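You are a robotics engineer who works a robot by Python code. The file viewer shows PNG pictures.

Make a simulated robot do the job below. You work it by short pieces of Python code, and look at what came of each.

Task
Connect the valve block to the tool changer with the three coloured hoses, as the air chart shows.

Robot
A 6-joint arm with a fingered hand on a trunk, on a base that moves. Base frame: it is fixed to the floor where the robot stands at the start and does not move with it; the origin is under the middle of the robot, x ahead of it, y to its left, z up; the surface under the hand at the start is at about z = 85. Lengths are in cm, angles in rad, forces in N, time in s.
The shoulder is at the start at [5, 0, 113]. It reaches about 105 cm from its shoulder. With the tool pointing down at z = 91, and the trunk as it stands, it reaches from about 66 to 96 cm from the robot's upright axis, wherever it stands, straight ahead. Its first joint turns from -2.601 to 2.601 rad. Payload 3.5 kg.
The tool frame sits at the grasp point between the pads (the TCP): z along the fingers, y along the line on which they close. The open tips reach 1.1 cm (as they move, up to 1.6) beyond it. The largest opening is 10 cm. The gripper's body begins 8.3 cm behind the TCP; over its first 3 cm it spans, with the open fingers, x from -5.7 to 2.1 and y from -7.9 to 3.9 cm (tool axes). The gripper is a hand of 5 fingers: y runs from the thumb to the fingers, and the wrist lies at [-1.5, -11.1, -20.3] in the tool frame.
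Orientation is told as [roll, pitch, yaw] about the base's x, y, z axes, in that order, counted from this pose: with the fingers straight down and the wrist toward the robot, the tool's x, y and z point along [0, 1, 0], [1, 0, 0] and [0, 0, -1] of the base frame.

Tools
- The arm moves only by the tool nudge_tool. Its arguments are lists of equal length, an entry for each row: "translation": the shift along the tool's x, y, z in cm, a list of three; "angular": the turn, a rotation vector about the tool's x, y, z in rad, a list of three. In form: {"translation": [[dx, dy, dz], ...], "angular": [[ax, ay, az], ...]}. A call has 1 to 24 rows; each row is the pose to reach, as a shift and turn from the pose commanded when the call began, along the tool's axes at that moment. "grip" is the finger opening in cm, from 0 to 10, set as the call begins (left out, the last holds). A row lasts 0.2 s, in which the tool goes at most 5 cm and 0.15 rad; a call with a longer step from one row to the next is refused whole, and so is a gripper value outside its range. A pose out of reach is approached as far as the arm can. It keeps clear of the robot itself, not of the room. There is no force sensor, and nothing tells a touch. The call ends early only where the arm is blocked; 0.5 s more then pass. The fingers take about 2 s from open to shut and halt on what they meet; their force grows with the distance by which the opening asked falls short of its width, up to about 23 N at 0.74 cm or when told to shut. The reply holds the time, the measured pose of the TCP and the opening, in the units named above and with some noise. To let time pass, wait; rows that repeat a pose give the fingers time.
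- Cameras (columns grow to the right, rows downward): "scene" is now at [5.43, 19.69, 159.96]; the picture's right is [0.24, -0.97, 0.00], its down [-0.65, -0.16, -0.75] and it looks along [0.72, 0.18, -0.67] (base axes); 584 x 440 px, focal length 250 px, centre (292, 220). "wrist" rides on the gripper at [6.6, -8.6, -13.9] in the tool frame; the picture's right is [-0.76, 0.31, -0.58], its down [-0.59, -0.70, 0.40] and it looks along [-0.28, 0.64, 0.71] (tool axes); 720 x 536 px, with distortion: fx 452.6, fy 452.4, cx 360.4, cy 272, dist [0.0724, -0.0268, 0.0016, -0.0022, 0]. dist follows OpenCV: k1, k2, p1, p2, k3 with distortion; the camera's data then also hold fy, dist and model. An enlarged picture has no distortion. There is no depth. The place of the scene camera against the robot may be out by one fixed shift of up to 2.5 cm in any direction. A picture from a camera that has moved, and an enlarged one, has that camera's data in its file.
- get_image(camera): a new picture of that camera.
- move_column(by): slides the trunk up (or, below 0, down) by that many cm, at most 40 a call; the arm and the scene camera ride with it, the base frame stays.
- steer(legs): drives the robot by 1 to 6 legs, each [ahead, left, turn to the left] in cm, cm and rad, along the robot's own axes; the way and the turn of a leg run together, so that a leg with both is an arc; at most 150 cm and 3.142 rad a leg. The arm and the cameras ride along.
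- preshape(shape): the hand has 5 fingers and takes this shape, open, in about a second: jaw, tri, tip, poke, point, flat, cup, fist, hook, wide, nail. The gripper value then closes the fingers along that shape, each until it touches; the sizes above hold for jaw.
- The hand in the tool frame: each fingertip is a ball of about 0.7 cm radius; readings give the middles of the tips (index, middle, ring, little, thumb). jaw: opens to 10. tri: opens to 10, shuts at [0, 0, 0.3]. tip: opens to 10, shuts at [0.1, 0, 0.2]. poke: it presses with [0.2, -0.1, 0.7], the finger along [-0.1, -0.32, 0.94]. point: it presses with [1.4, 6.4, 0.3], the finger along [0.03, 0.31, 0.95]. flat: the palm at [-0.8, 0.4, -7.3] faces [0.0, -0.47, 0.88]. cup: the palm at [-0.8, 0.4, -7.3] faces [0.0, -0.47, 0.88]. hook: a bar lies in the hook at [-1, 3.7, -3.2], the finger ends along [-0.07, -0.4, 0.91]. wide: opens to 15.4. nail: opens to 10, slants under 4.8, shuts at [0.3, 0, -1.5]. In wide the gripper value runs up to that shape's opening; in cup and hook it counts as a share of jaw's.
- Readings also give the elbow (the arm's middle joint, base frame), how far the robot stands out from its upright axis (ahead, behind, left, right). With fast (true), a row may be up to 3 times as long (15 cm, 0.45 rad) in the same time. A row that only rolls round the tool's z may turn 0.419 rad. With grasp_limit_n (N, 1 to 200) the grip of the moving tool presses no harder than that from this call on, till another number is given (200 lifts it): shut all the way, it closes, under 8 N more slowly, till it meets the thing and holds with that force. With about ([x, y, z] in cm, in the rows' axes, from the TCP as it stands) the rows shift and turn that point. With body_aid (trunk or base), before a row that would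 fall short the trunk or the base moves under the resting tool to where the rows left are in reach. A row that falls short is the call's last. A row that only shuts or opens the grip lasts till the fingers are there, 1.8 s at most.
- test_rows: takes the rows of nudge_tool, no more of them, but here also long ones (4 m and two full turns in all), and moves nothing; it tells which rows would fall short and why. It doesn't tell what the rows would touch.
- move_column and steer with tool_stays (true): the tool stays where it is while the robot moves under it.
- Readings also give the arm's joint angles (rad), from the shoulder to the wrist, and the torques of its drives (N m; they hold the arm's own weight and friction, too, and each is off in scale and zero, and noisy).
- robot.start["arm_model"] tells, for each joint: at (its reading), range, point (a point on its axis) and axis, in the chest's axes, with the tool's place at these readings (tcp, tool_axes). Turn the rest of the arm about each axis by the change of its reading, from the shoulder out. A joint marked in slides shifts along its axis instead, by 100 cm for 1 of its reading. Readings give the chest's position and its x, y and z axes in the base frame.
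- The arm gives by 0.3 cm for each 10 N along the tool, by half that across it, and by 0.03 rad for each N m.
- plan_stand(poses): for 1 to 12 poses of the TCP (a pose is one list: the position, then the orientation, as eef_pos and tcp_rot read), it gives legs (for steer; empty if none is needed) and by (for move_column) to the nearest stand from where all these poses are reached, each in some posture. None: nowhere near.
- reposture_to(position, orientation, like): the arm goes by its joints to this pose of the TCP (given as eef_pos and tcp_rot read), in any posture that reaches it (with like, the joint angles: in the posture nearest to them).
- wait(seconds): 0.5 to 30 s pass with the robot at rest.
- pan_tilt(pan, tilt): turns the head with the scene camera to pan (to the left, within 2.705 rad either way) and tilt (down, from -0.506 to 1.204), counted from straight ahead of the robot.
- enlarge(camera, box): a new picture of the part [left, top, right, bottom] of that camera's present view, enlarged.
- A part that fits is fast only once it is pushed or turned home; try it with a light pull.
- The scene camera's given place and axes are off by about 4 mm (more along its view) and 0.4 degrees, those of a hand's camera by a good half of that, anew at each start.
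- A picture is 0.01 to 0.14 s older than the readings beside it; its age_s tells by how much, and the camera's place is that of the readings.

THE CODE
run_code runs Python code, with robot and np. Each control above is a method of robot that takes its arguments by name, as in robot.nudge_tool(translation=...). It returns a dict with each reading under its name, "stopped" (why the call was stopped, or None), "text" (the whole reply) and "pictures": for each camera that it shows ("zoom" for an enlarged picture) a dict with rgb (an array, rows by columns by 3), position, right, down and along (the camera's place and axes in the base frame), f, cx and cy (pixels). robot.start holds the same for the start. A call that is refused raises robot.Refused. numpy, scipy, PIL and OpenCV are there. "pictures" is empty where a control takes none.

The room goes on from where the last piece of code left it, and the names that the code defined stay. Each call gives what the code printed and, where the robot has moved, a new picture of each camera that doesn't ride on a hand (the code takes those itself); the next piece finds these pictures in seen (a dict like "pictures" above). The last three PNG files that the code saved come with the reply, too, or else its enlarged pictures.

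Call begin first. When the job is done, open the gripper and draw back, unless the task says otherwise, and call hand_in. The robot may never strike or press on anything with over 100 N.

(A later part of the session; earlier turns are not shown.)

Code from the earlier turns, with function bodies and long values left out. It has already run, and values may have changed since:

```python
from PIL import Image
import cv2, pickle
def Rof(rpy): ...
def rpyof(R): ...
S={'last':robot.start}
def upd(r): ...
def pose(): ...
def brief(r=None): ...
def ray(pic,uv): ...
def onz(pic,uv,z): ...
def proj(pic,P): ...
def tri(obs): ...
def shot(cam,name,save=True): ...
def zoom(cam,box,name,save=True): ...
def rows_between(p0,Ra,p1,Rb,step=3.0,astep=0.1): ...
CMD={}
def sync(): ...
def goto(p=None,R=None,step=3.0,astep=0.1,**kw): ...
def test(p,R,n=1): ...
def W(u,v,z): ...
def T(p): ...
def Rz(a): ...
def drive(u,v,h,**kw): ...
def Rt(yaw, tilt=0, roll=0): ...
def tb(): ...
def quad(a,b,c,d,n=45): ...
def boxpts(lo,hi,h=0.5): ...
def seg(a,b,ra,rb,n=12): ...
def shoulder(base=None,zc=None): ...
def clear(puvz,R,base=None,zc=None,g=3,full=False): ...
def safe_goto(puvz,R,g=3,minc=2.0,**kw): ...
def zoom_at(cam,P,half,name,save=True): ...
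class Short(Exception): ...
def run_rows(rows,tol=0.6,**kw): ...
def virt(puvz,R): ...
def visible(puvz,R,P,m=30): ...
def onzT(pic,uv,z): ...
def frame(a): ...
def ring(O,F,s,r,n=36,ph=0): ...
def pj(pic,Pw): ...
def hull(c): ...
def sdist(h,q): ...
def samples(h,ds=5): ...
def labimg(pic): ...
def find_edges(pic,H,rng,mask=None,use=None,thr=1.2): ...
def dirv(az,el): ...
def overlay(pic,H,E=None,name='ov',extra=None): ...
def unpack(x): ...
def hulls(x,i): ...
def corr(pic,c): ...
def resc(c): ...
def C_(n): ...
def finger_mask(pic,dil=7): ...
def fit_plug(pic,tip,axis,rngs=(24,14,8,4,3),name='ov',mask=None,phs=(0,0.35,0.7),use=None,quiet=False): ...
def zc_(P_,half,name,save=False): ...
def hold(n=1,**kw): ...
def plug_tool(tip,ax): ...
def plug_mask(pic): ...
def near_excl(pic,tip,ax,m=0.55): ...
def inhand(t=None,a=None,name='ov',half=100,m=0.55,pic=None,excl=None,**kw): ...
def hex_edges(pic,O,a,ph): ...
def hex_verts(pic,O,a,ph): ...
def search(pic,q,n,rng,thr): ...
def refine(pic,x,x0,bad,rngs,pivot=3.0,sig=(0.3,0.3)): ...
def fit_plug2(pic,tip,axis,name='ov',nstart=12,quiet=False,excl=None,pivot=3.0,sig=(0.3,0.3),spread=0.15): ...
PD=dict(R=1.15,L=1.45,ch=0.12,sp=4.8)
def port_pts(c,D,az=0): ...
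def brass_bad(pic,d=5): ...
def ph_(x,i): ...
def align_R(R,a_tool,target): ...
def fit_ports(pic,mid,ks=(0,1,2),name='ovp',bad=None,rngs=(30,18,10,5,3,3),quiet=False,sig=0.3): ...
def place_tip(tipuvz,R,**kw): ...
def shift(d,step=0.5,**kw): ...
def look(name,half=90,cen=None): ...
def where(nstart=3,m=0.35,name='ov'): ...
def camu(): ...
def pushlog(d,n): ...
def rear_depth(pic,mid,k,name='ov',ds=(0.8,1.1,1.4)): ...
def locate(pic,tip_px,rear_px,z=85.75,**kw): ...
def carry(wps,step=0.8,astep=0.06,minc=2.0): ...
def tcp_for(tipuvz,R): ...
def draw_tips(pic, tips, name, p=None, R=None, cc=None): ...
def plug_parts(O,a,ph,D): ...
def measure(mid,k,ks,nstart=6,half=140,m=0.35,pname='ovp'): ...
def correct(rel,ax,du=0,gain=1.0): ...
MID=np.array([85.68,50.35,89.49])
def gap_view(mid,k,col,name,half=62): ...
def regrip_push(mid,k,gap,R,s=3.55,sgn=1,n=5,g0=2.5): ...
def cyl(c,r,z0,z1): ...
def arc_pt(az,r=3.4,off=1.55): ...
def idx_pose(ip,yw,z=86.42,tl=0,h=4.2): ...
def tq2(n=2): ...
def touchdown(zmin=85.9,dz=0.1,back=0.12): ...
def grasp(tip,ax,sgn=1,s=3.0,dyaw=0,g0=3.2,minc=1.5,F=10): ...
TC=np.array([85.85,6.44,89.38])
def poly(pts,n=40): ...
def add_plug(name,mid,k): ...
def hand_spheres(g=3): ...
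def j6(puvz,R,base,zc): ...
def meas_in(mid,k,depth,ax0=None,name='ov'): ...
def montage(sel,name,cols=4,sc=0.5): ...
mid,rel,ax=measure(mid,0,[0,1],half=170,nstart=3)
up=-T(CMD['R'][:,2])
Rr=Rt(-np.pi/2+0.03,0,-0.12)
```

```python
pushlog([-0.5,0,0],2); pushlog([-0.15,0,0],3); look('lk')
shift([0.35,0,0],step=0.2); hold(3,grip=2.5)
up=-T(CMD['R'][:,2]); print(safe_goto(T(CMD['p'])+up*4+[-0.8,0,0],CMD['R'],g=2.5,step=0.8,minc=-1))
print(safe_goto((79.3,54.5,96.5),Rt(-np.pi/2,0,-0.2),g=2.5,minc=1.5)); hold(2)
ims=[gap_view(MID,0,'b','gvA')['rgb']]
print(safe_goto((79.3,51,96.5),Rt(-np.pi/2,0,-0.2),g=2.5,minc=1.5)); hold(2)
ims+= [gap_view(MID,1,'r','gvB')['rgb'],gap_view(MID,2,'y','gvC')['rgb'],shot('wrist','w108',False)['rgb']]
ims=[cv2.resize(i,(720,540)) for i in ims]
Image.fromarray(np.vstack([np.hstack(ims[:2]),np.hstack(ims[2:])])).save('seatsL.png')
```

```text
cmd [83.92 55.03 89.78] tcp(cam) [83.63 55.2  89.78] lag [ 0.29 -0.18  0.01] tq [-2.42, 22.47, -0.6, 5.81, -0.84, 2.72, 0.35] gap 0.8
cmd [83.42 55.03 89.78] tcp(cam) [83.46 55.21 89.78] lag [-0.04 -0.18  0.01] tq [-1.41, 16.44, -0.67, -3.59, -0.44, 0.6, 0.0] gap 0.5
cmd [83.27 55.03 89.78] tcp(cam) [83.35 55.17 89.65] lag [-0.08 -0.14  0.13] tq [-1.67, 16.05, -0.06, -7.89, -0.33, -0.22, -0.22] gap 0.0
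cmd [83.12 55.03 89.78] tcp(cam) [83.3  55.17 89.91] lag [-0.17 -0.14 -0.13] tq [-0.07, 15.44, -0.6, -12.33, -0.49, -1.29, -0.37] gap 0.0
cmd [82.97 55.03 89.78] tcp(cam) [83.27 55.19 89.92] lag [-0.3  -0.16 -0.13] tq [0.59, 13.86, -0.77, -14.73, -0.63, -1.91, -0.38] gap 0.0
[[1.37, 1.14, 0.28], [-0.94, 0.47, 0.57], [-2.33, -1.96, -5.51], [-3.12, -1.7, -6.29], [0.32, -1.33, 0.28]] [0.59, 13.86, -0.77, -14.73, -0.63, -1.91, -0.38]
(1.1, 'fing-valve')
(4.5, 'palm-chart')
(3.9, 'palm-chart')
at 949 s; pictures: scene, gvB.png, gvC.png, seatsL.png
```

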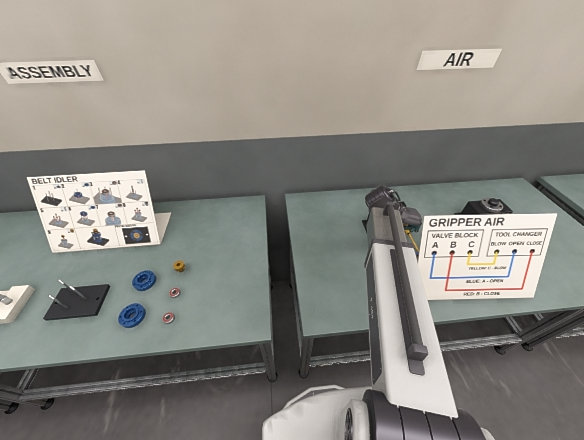

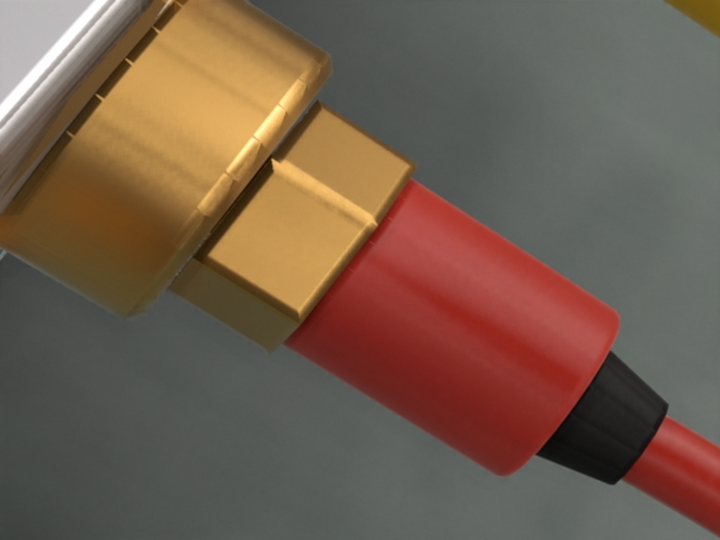

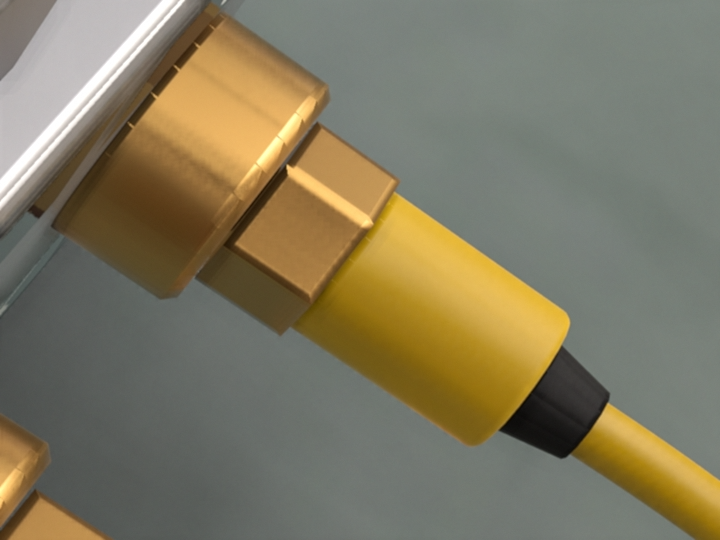

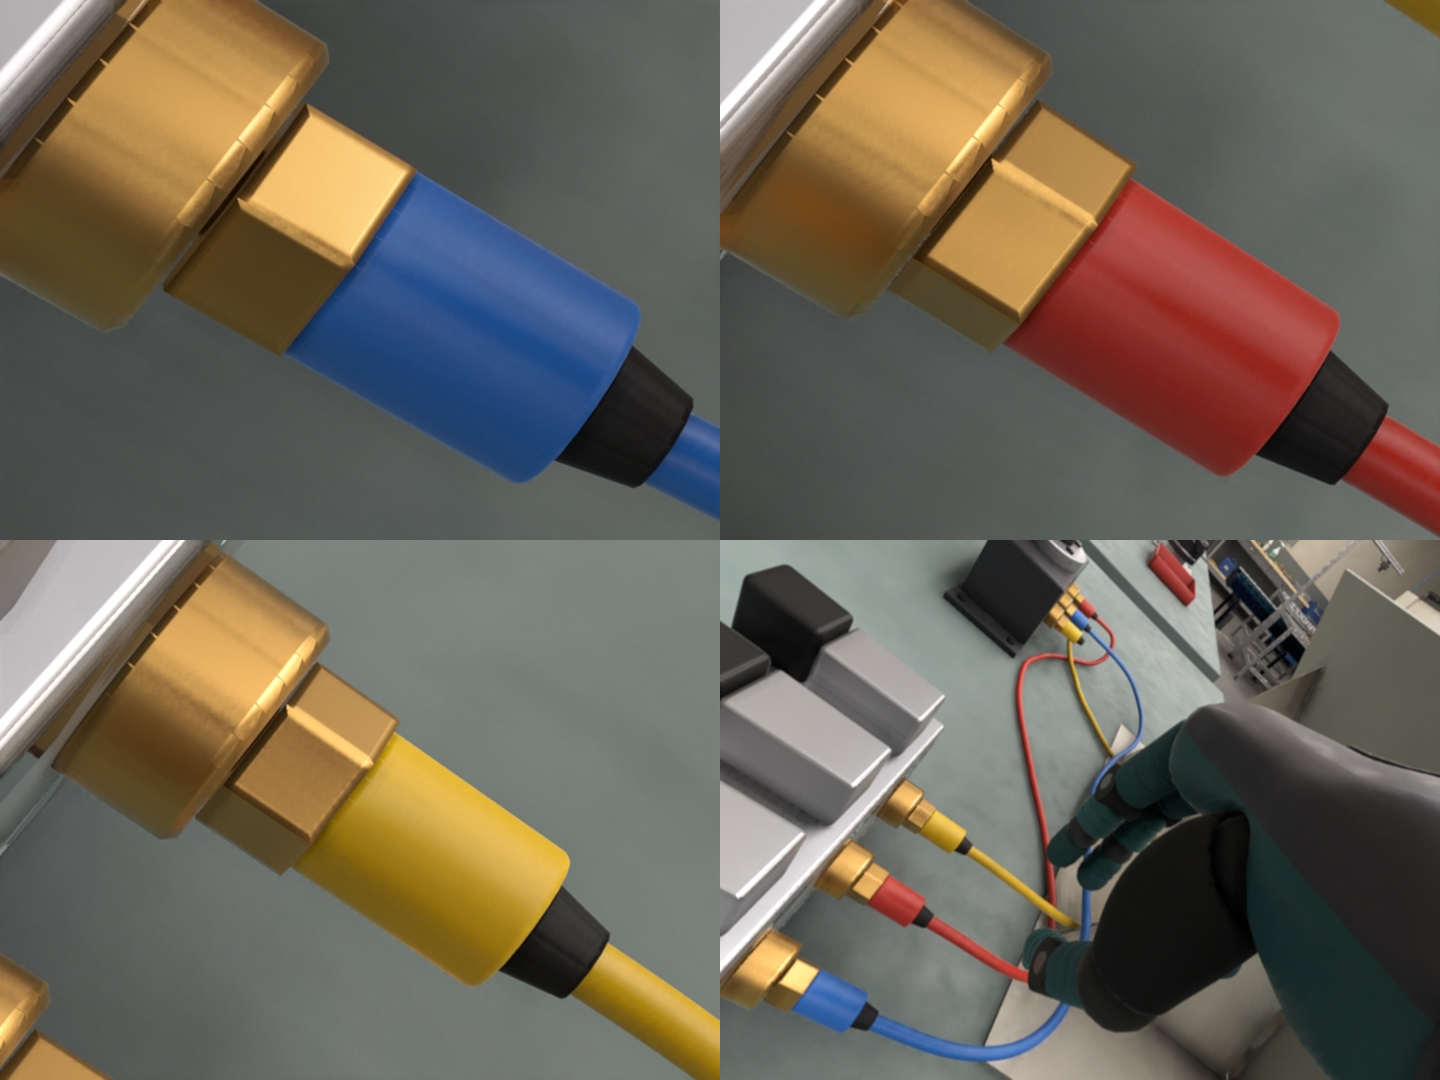

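```python
port=np.array(mid)+[0,PD['sp'],0]; print(port)
Rr=Rt(-np.pi/2+0.05,0,-0.12); tipA=port+[1.29,0,0]; tc=tipA-T(Rr@np.array([3.1,0.12,0.32])); up=-T(Rr[:,2])
print(safe_goto(tc+up*4,Rr,g=2.5,step=1.5,grip=2.5,minc=1.2))
print(safe_goto(tc,Rr,g=2.5,step=0.6,minc=0.3)); hold(2); print(tc,camu())
tip,ax,(t_,a_)=meas_in(mid,0,1.29,name='ov1')
```

```text
[85.65 55.09 89.49]
(1.6, 'fing-valve')
(0.5, 'fing-valve')
[83.83 55.09 89.79] [83.89 55.38 89.63]
plug tip [86.99 55.22 89.35] az 0.030 el 0.029 ph -0.02 score 180/194 alts [(179, np.float64(0.03), np.float64(0.03)), (178, np.float64(0.03), np.float64(0.03)), (136, np.float64(0.01), np.float64(0.04)), (126, np.float64(-0.21), np.float64(-0.22))]
in tool: tip [3.23 0.1  0.32] axis [0.999, 0.022, -0.027]
at 953 s; pictures: scene, ov1.png
```

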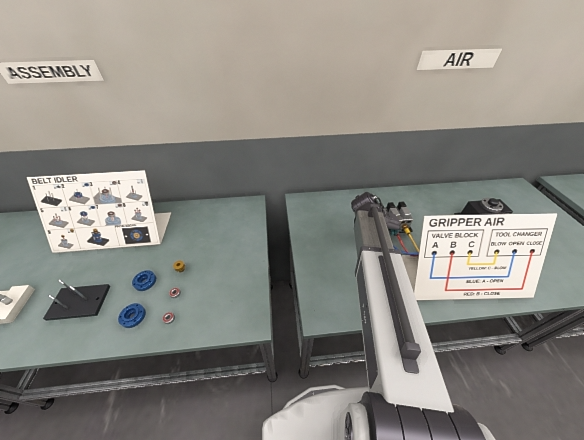

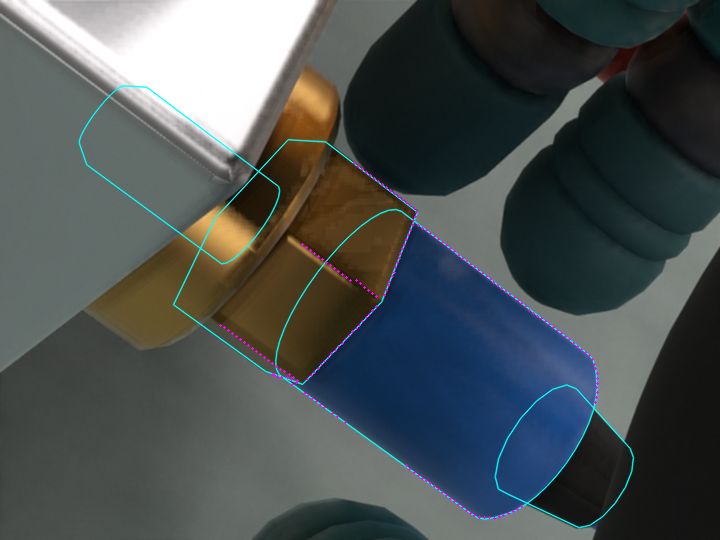

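```python
hold(grip=0,grasp_limit_n=200); hold(3); print(S['last']['fingertips'],camu(),S['last']['joint torques'])
for i in range(4):
    pushlog([0.18,0,0],1)
    if S['last']['joint torques'][3]>10: break
hold(2); tip,ax,_=meas_in(mid,0,1.36,name='ov1'); print(S['last']['fingertips'])
shift([-0.3,0,0],step=0.15); print(S['last']['joint torques']); hold(4,grip=2.5)
print(safe_goto(T(CMD['p'])+[-0.6,0,0.3],CMD['R'],g=2.5,step=0.4,minc=-1))
print(safe_goto(T(CMD['p'])+up*3.7+[-0.6,0,0],CMD['R'],g=2.5,step=0.8,minc=-1))
print(safe_goto((79.3,54.5,96.5),Rt(-np.pi/2,0,-0.2),g=2.5,minc=1.5)); hold(2)
gap_view(MID,0,'b','gvA2')
```

```text
[[0.73, 1.23, 0.24], [-1.32, 0.79, 0.32], [-2.27, -2.04, -5.17], [-3.19, -1.84, -6.08], [-0.05, -1.21, 0.16]] [83.95 55.42 89.65] [1.15, 16.86, -0.4, -6.71, -1.11, -0.37, -0.01]
cmd [84.01 55.09 89.79] tcp(cam) [83.94 55.24 89.65] lag [ 0.07 -0.15  0.14] tq [-1.03, 19.13, -0.83, -2.55, -1.08, 0.79, 0.15] gap 0.95
cmd [84.19 55.09 89.79] tcp(cam) [84.   55.15 89.69] lag [ 0.19 -0.05  0.1 ] tq [-0.94, 19.32, -0.63, 1.23, -0.84, 1.57, 0.26] gap 0.94
cmd [84.37 55.09 89.79] tcp(cam) [83.95 55.31 89.7 ] lag [ 0.42 -0.22  0.09] tq [-1.22, 20.52, -0.46, 2.35, -1.01, 1.95, 0.29] gap 0.95
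cmd [84.55 55.09 89.79] tcp(cam) [84.2  55.25 89.8 ] lag [ 0.35 -0.15 -0.01] tq [-3.38, 22.85, -0.32, 7.62, -0.92, 3.15, 0.49] gap 0.93
plug tip [86.8  54.6  88.88] az 0.007 el -0.043 ph -0.06 score 112/128 alts [(108, np.float64(0.01), np.float64(-0.04)), (107, np.float64(0.01), np.float64(-0.05)), (107, np.float64(0.01), np.float64(-0.04)), (106, np.float64(0.01), np.float64(-0.04))]
in tool: tip [2.76 0.64 0.93] axis [0.999, 0.032, 0.043]
[[0.91, 1.17, 0.29], [-1.6, 0.94, 0.23], [-2.3, -2.04, -5.53], [-3.23, -1.71, -6.28], [-0.23, -1.17, 0.13]]
[-0.7, 20.45, -0.37, 1.52, -1.13, 1.74, 0.23]
(0.5, 'fing-valve')
(0.7, 'fing-valve')
(4.5, 'palm-chart')
at 964 s; pictures: scene, ov1.png, gvA2.png
```

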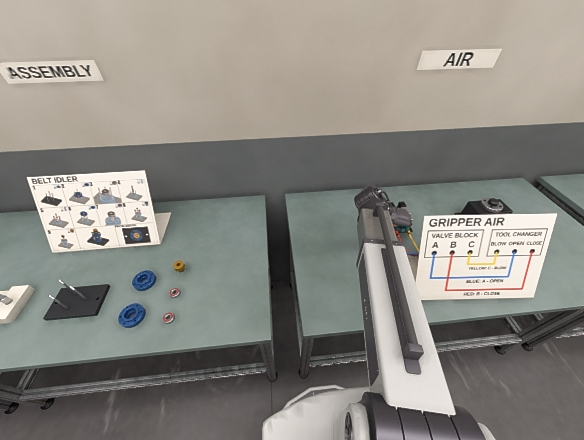

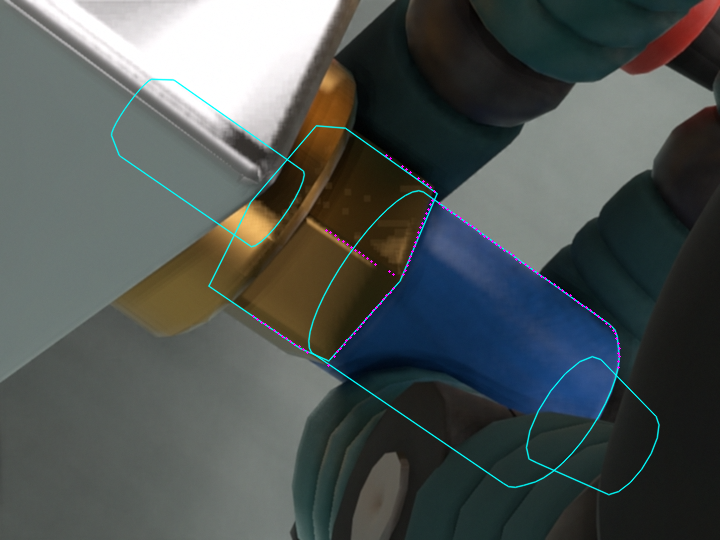

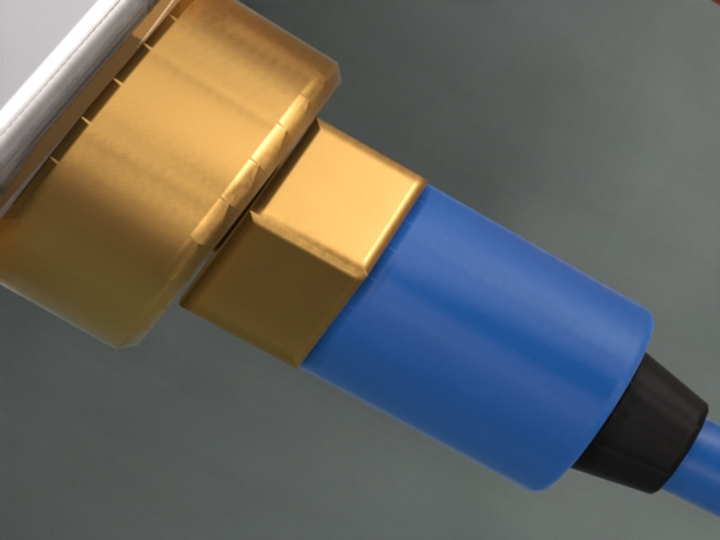

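```python
box=None
s=robot.get_image(camera='wrist')['pictures']['wrist']; c=proj(s,W(*(port+[-0.3,0,0])))[0]; box=[round(c[0]-60),round(c[1]-45),round(c[0]+60),round(c[1]+45)]
a=robot.enlarge(camera='wrist',box=box)['pictures']['zoom']['rgb']
upd(robot.wait(seconds=15))
b=robot.enlarge(camera='wrist',box=box)['pictures']['zoom']['rgb']
ga,gb=[cv2.GaussianBlur(cv2.cvtColor(x,cv2.COLOR_RGB2GRAY),(0,0),1.2).astype(np.float32) for x in (a,b)]
def sh(x0,y0,x1,y1):
    w=cv2.createHanningWindow((x1-x0,y1-y0),cv2.CV_32F); return np.round(cv2.phaseCorrelate(ga[y0:y1,x0:x1].copy(),gb[y0:y1,x0:x1].copy(),w)[0],2)
print('collar',sh(120,40,340,260),'plug',sh(380,250,640,500))
Image.fromarray(np.hstack([a,b])).save('creep.png')
```

```text
collar [0.61 0.38] plug [ 0.07 -0.09]
at 979 s; pictures: scene, creep.png
```

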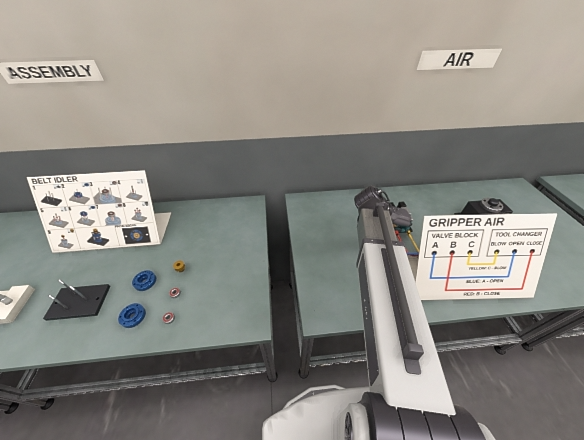

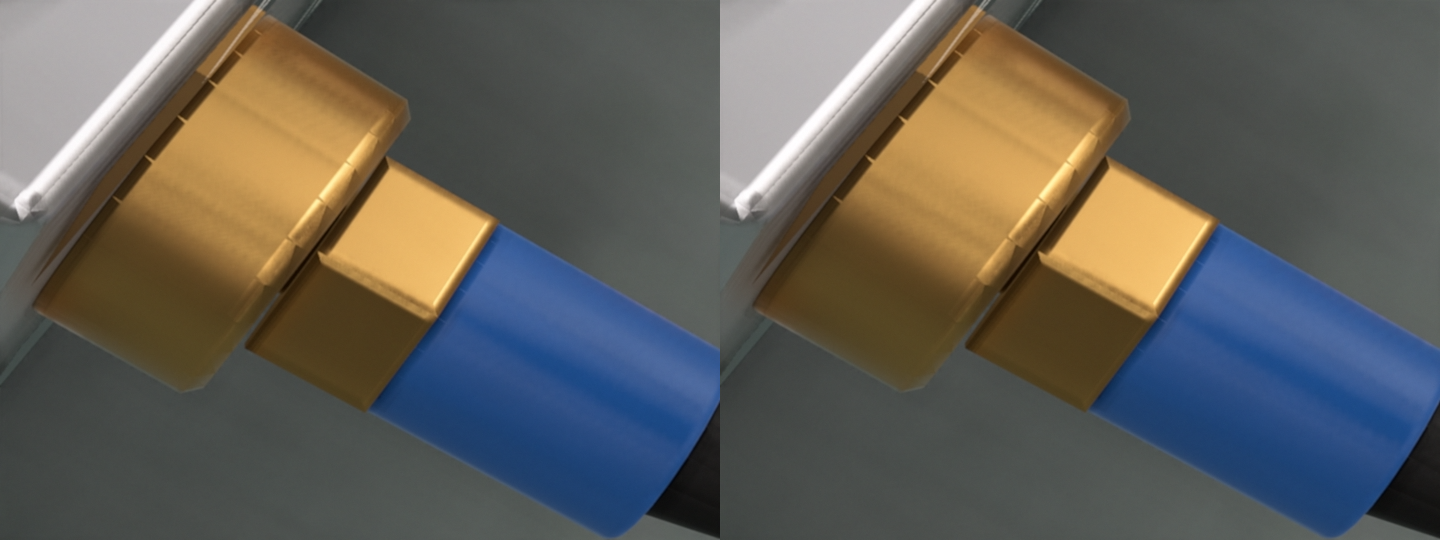

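```python
print(safe_goto((83,62,104),Rt(-1.3,0,-0.1),g=2.5,minc=2.5))
print(safe_goto((85,75,118),Rt(-0.6,0,0.0),g=2.5,minc=3,astep=0.13))
print(safe_goto((84,84,125),Rt(0,0,0.1),g=2.5,minc=3,astep=0.13)); tb()
drive(14,-12,0); upd(robot.pan_tilt(pan=0.35,tilt=0.8)); tb()
print(safe_goto((82,-6,108),Rt(-0.9,0,0.35),g=2.5,minc=3,astep=0.13))
print(safe_goto((79.4,6.5,97),Rt(-np.pi/2,0,0.6),g=2.5,minc=3,astep=0.13)); hold(2)
ims=[gap_view(TC,k,'x','gvR%d'%k)['rgb'] for k in range(3)]+[shot('wrist','w109',False)['rgb']]
ims=[cv2.resize(i,(720,540)) for i in ims]
Image.fromarray(np.vstack([np.hstack(ims[:2]),np.hstack(ims[2:])])).save('seatsR.png')
```

```text
(4.9, 'palm-chart')
(9.7, 'palm-chart')
(24.5, 'palm-chart')
t 984.1 uvz [ 84.07  83.9  124.9 ] rot [-0.   0.1 -0. ] gap 2.51 q [0.002, 2.009, 0.0, 0.124, 0.0, -1.464, -0.002] stopped None
base uv [ 13.29 -13.14] h -0.013 stopped None
t 990.4 uvz [ 81.92 -13.03 124.85] rot [-0.    0.1  -0.01] gap 2.51 q [0.003, 2.007, 0.0, 0.124, 0.005, -1.463, -0.009] stopped None
(14.7, 'fing-changer')
(5.1, 'fing-plugB1')
at 995 s; pictures: scene, gvR1.png, gvR2.png, seatsR.png
```

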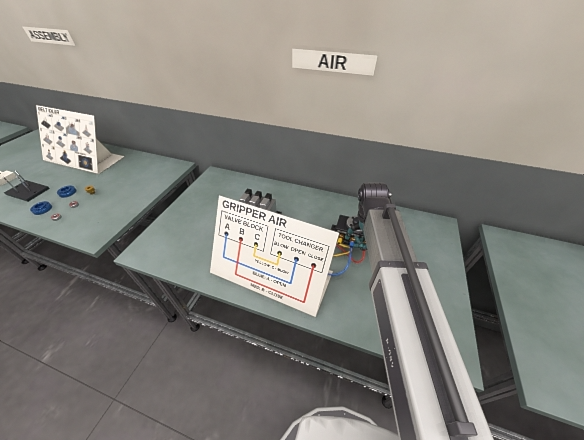

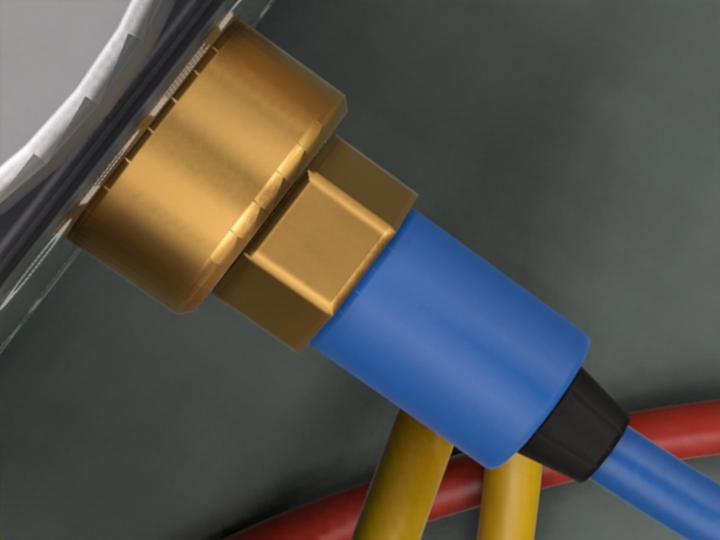

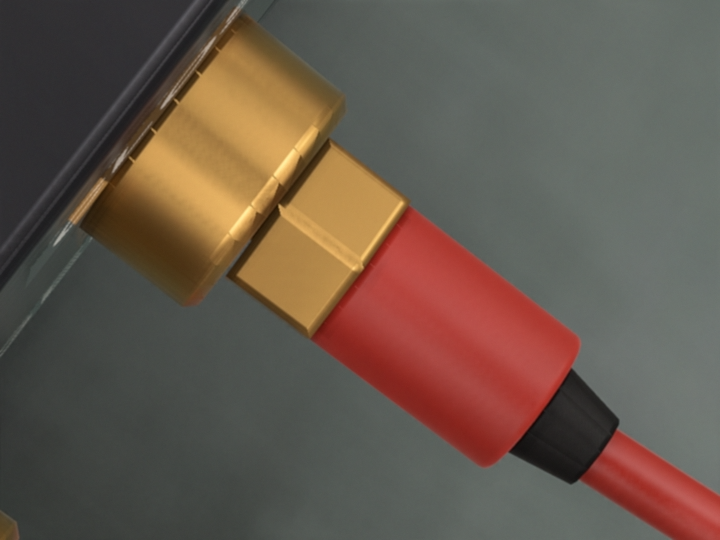

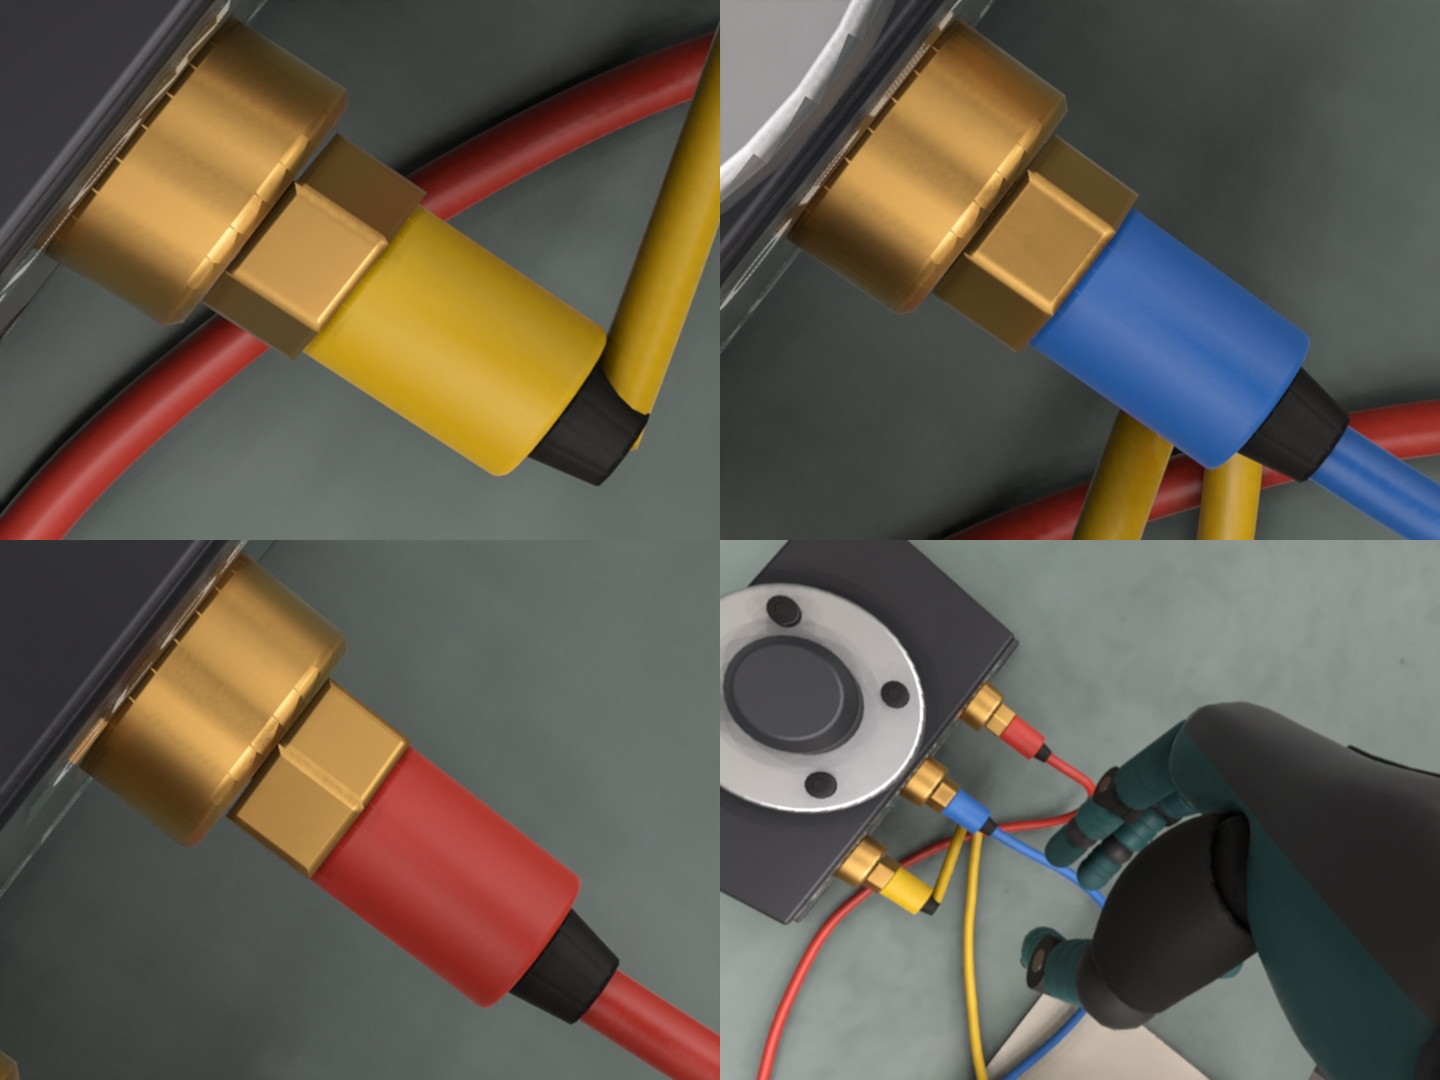

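```python
print(safe_goto((80,-4,104),Rt(-1.0,0,0.35),g=2.5,minc=3,astep=0.13))
print(safe_goto((80,-5,103),Rt(0.5,0,0.0),g=2.5,minc=3,astep=0.13)); hold(1); a=shot('wrist','w110',False)['rgb']
print(safe_goto((78,-25,116),Rt(0,0,0.0),g=10,minc=3,astep=0.13)); hold(8,grip=10); tb()
s=shot('scene','s110',False)
pts=proj(s,np.array([W(72,53,111.5),W(68.9,10.5,111.5),W(*TC),W(*MID)])); print(pts)
z=zoom_at('scene',W(72,25,95),95,'zfin',False); im=z['rgb'].copy()
for q in proj(z,np.array([W(72,53,111.5),W(68.9,10.5,111.5)])): cv2.circle(im,(int(q[0]),int(q[1])),4,(255,0,255),1)
Image.fromarray(np.hstack([cv2.resize(im,(715,536)),a])).save('final.png')
```

```text
(6.4, 'fing-plugR2')
(10.6, 'fing-changer')
(11.2, 'fing-changer')
t 1005.7 uvz [ 77.95 -25.04 116.05] rot [-0.  0.  0.] gap 9.77 q [0.246, 1.873, 0.0, 0.049, 0.162, -1.25, -0.265] stopped None
[[217.14 195.09]
 [337.35 232.17]
 [349.02 241.35]
 [249.52 215.91]]
at 1006 s; pictures: scene, final.png
```

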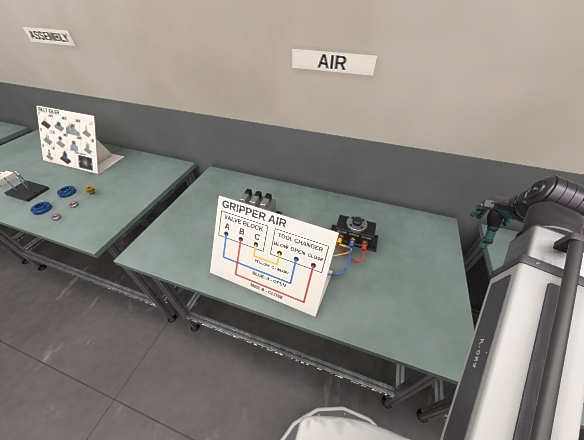

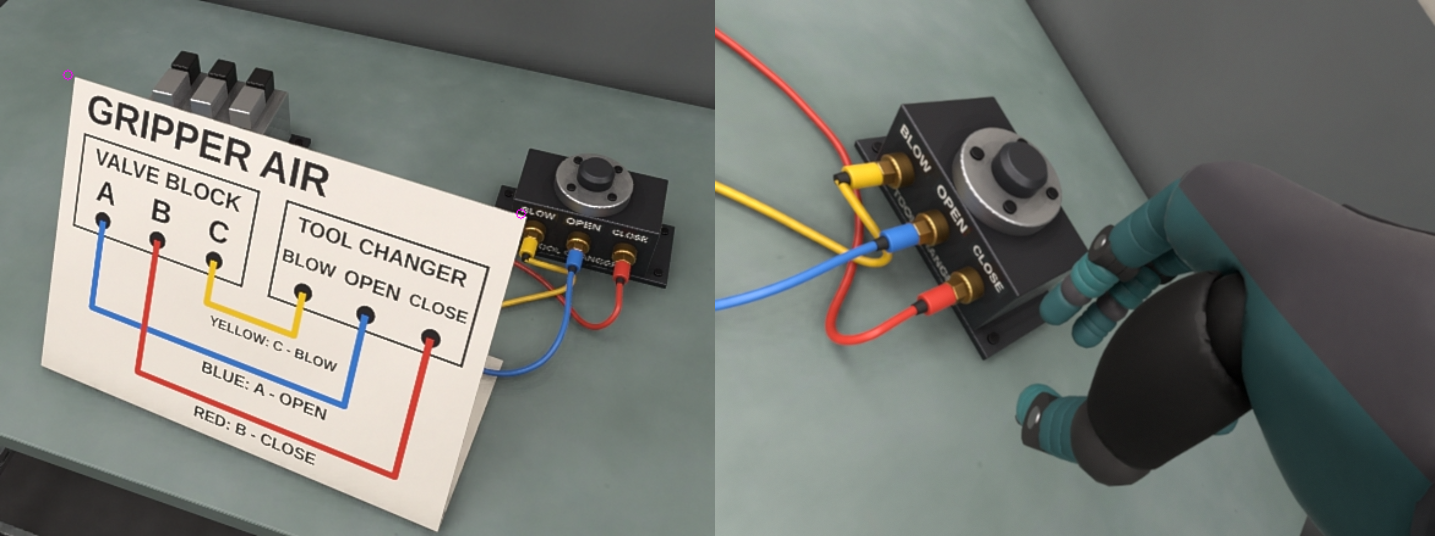

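Request:
hand_in()

```text
Handed in.
```

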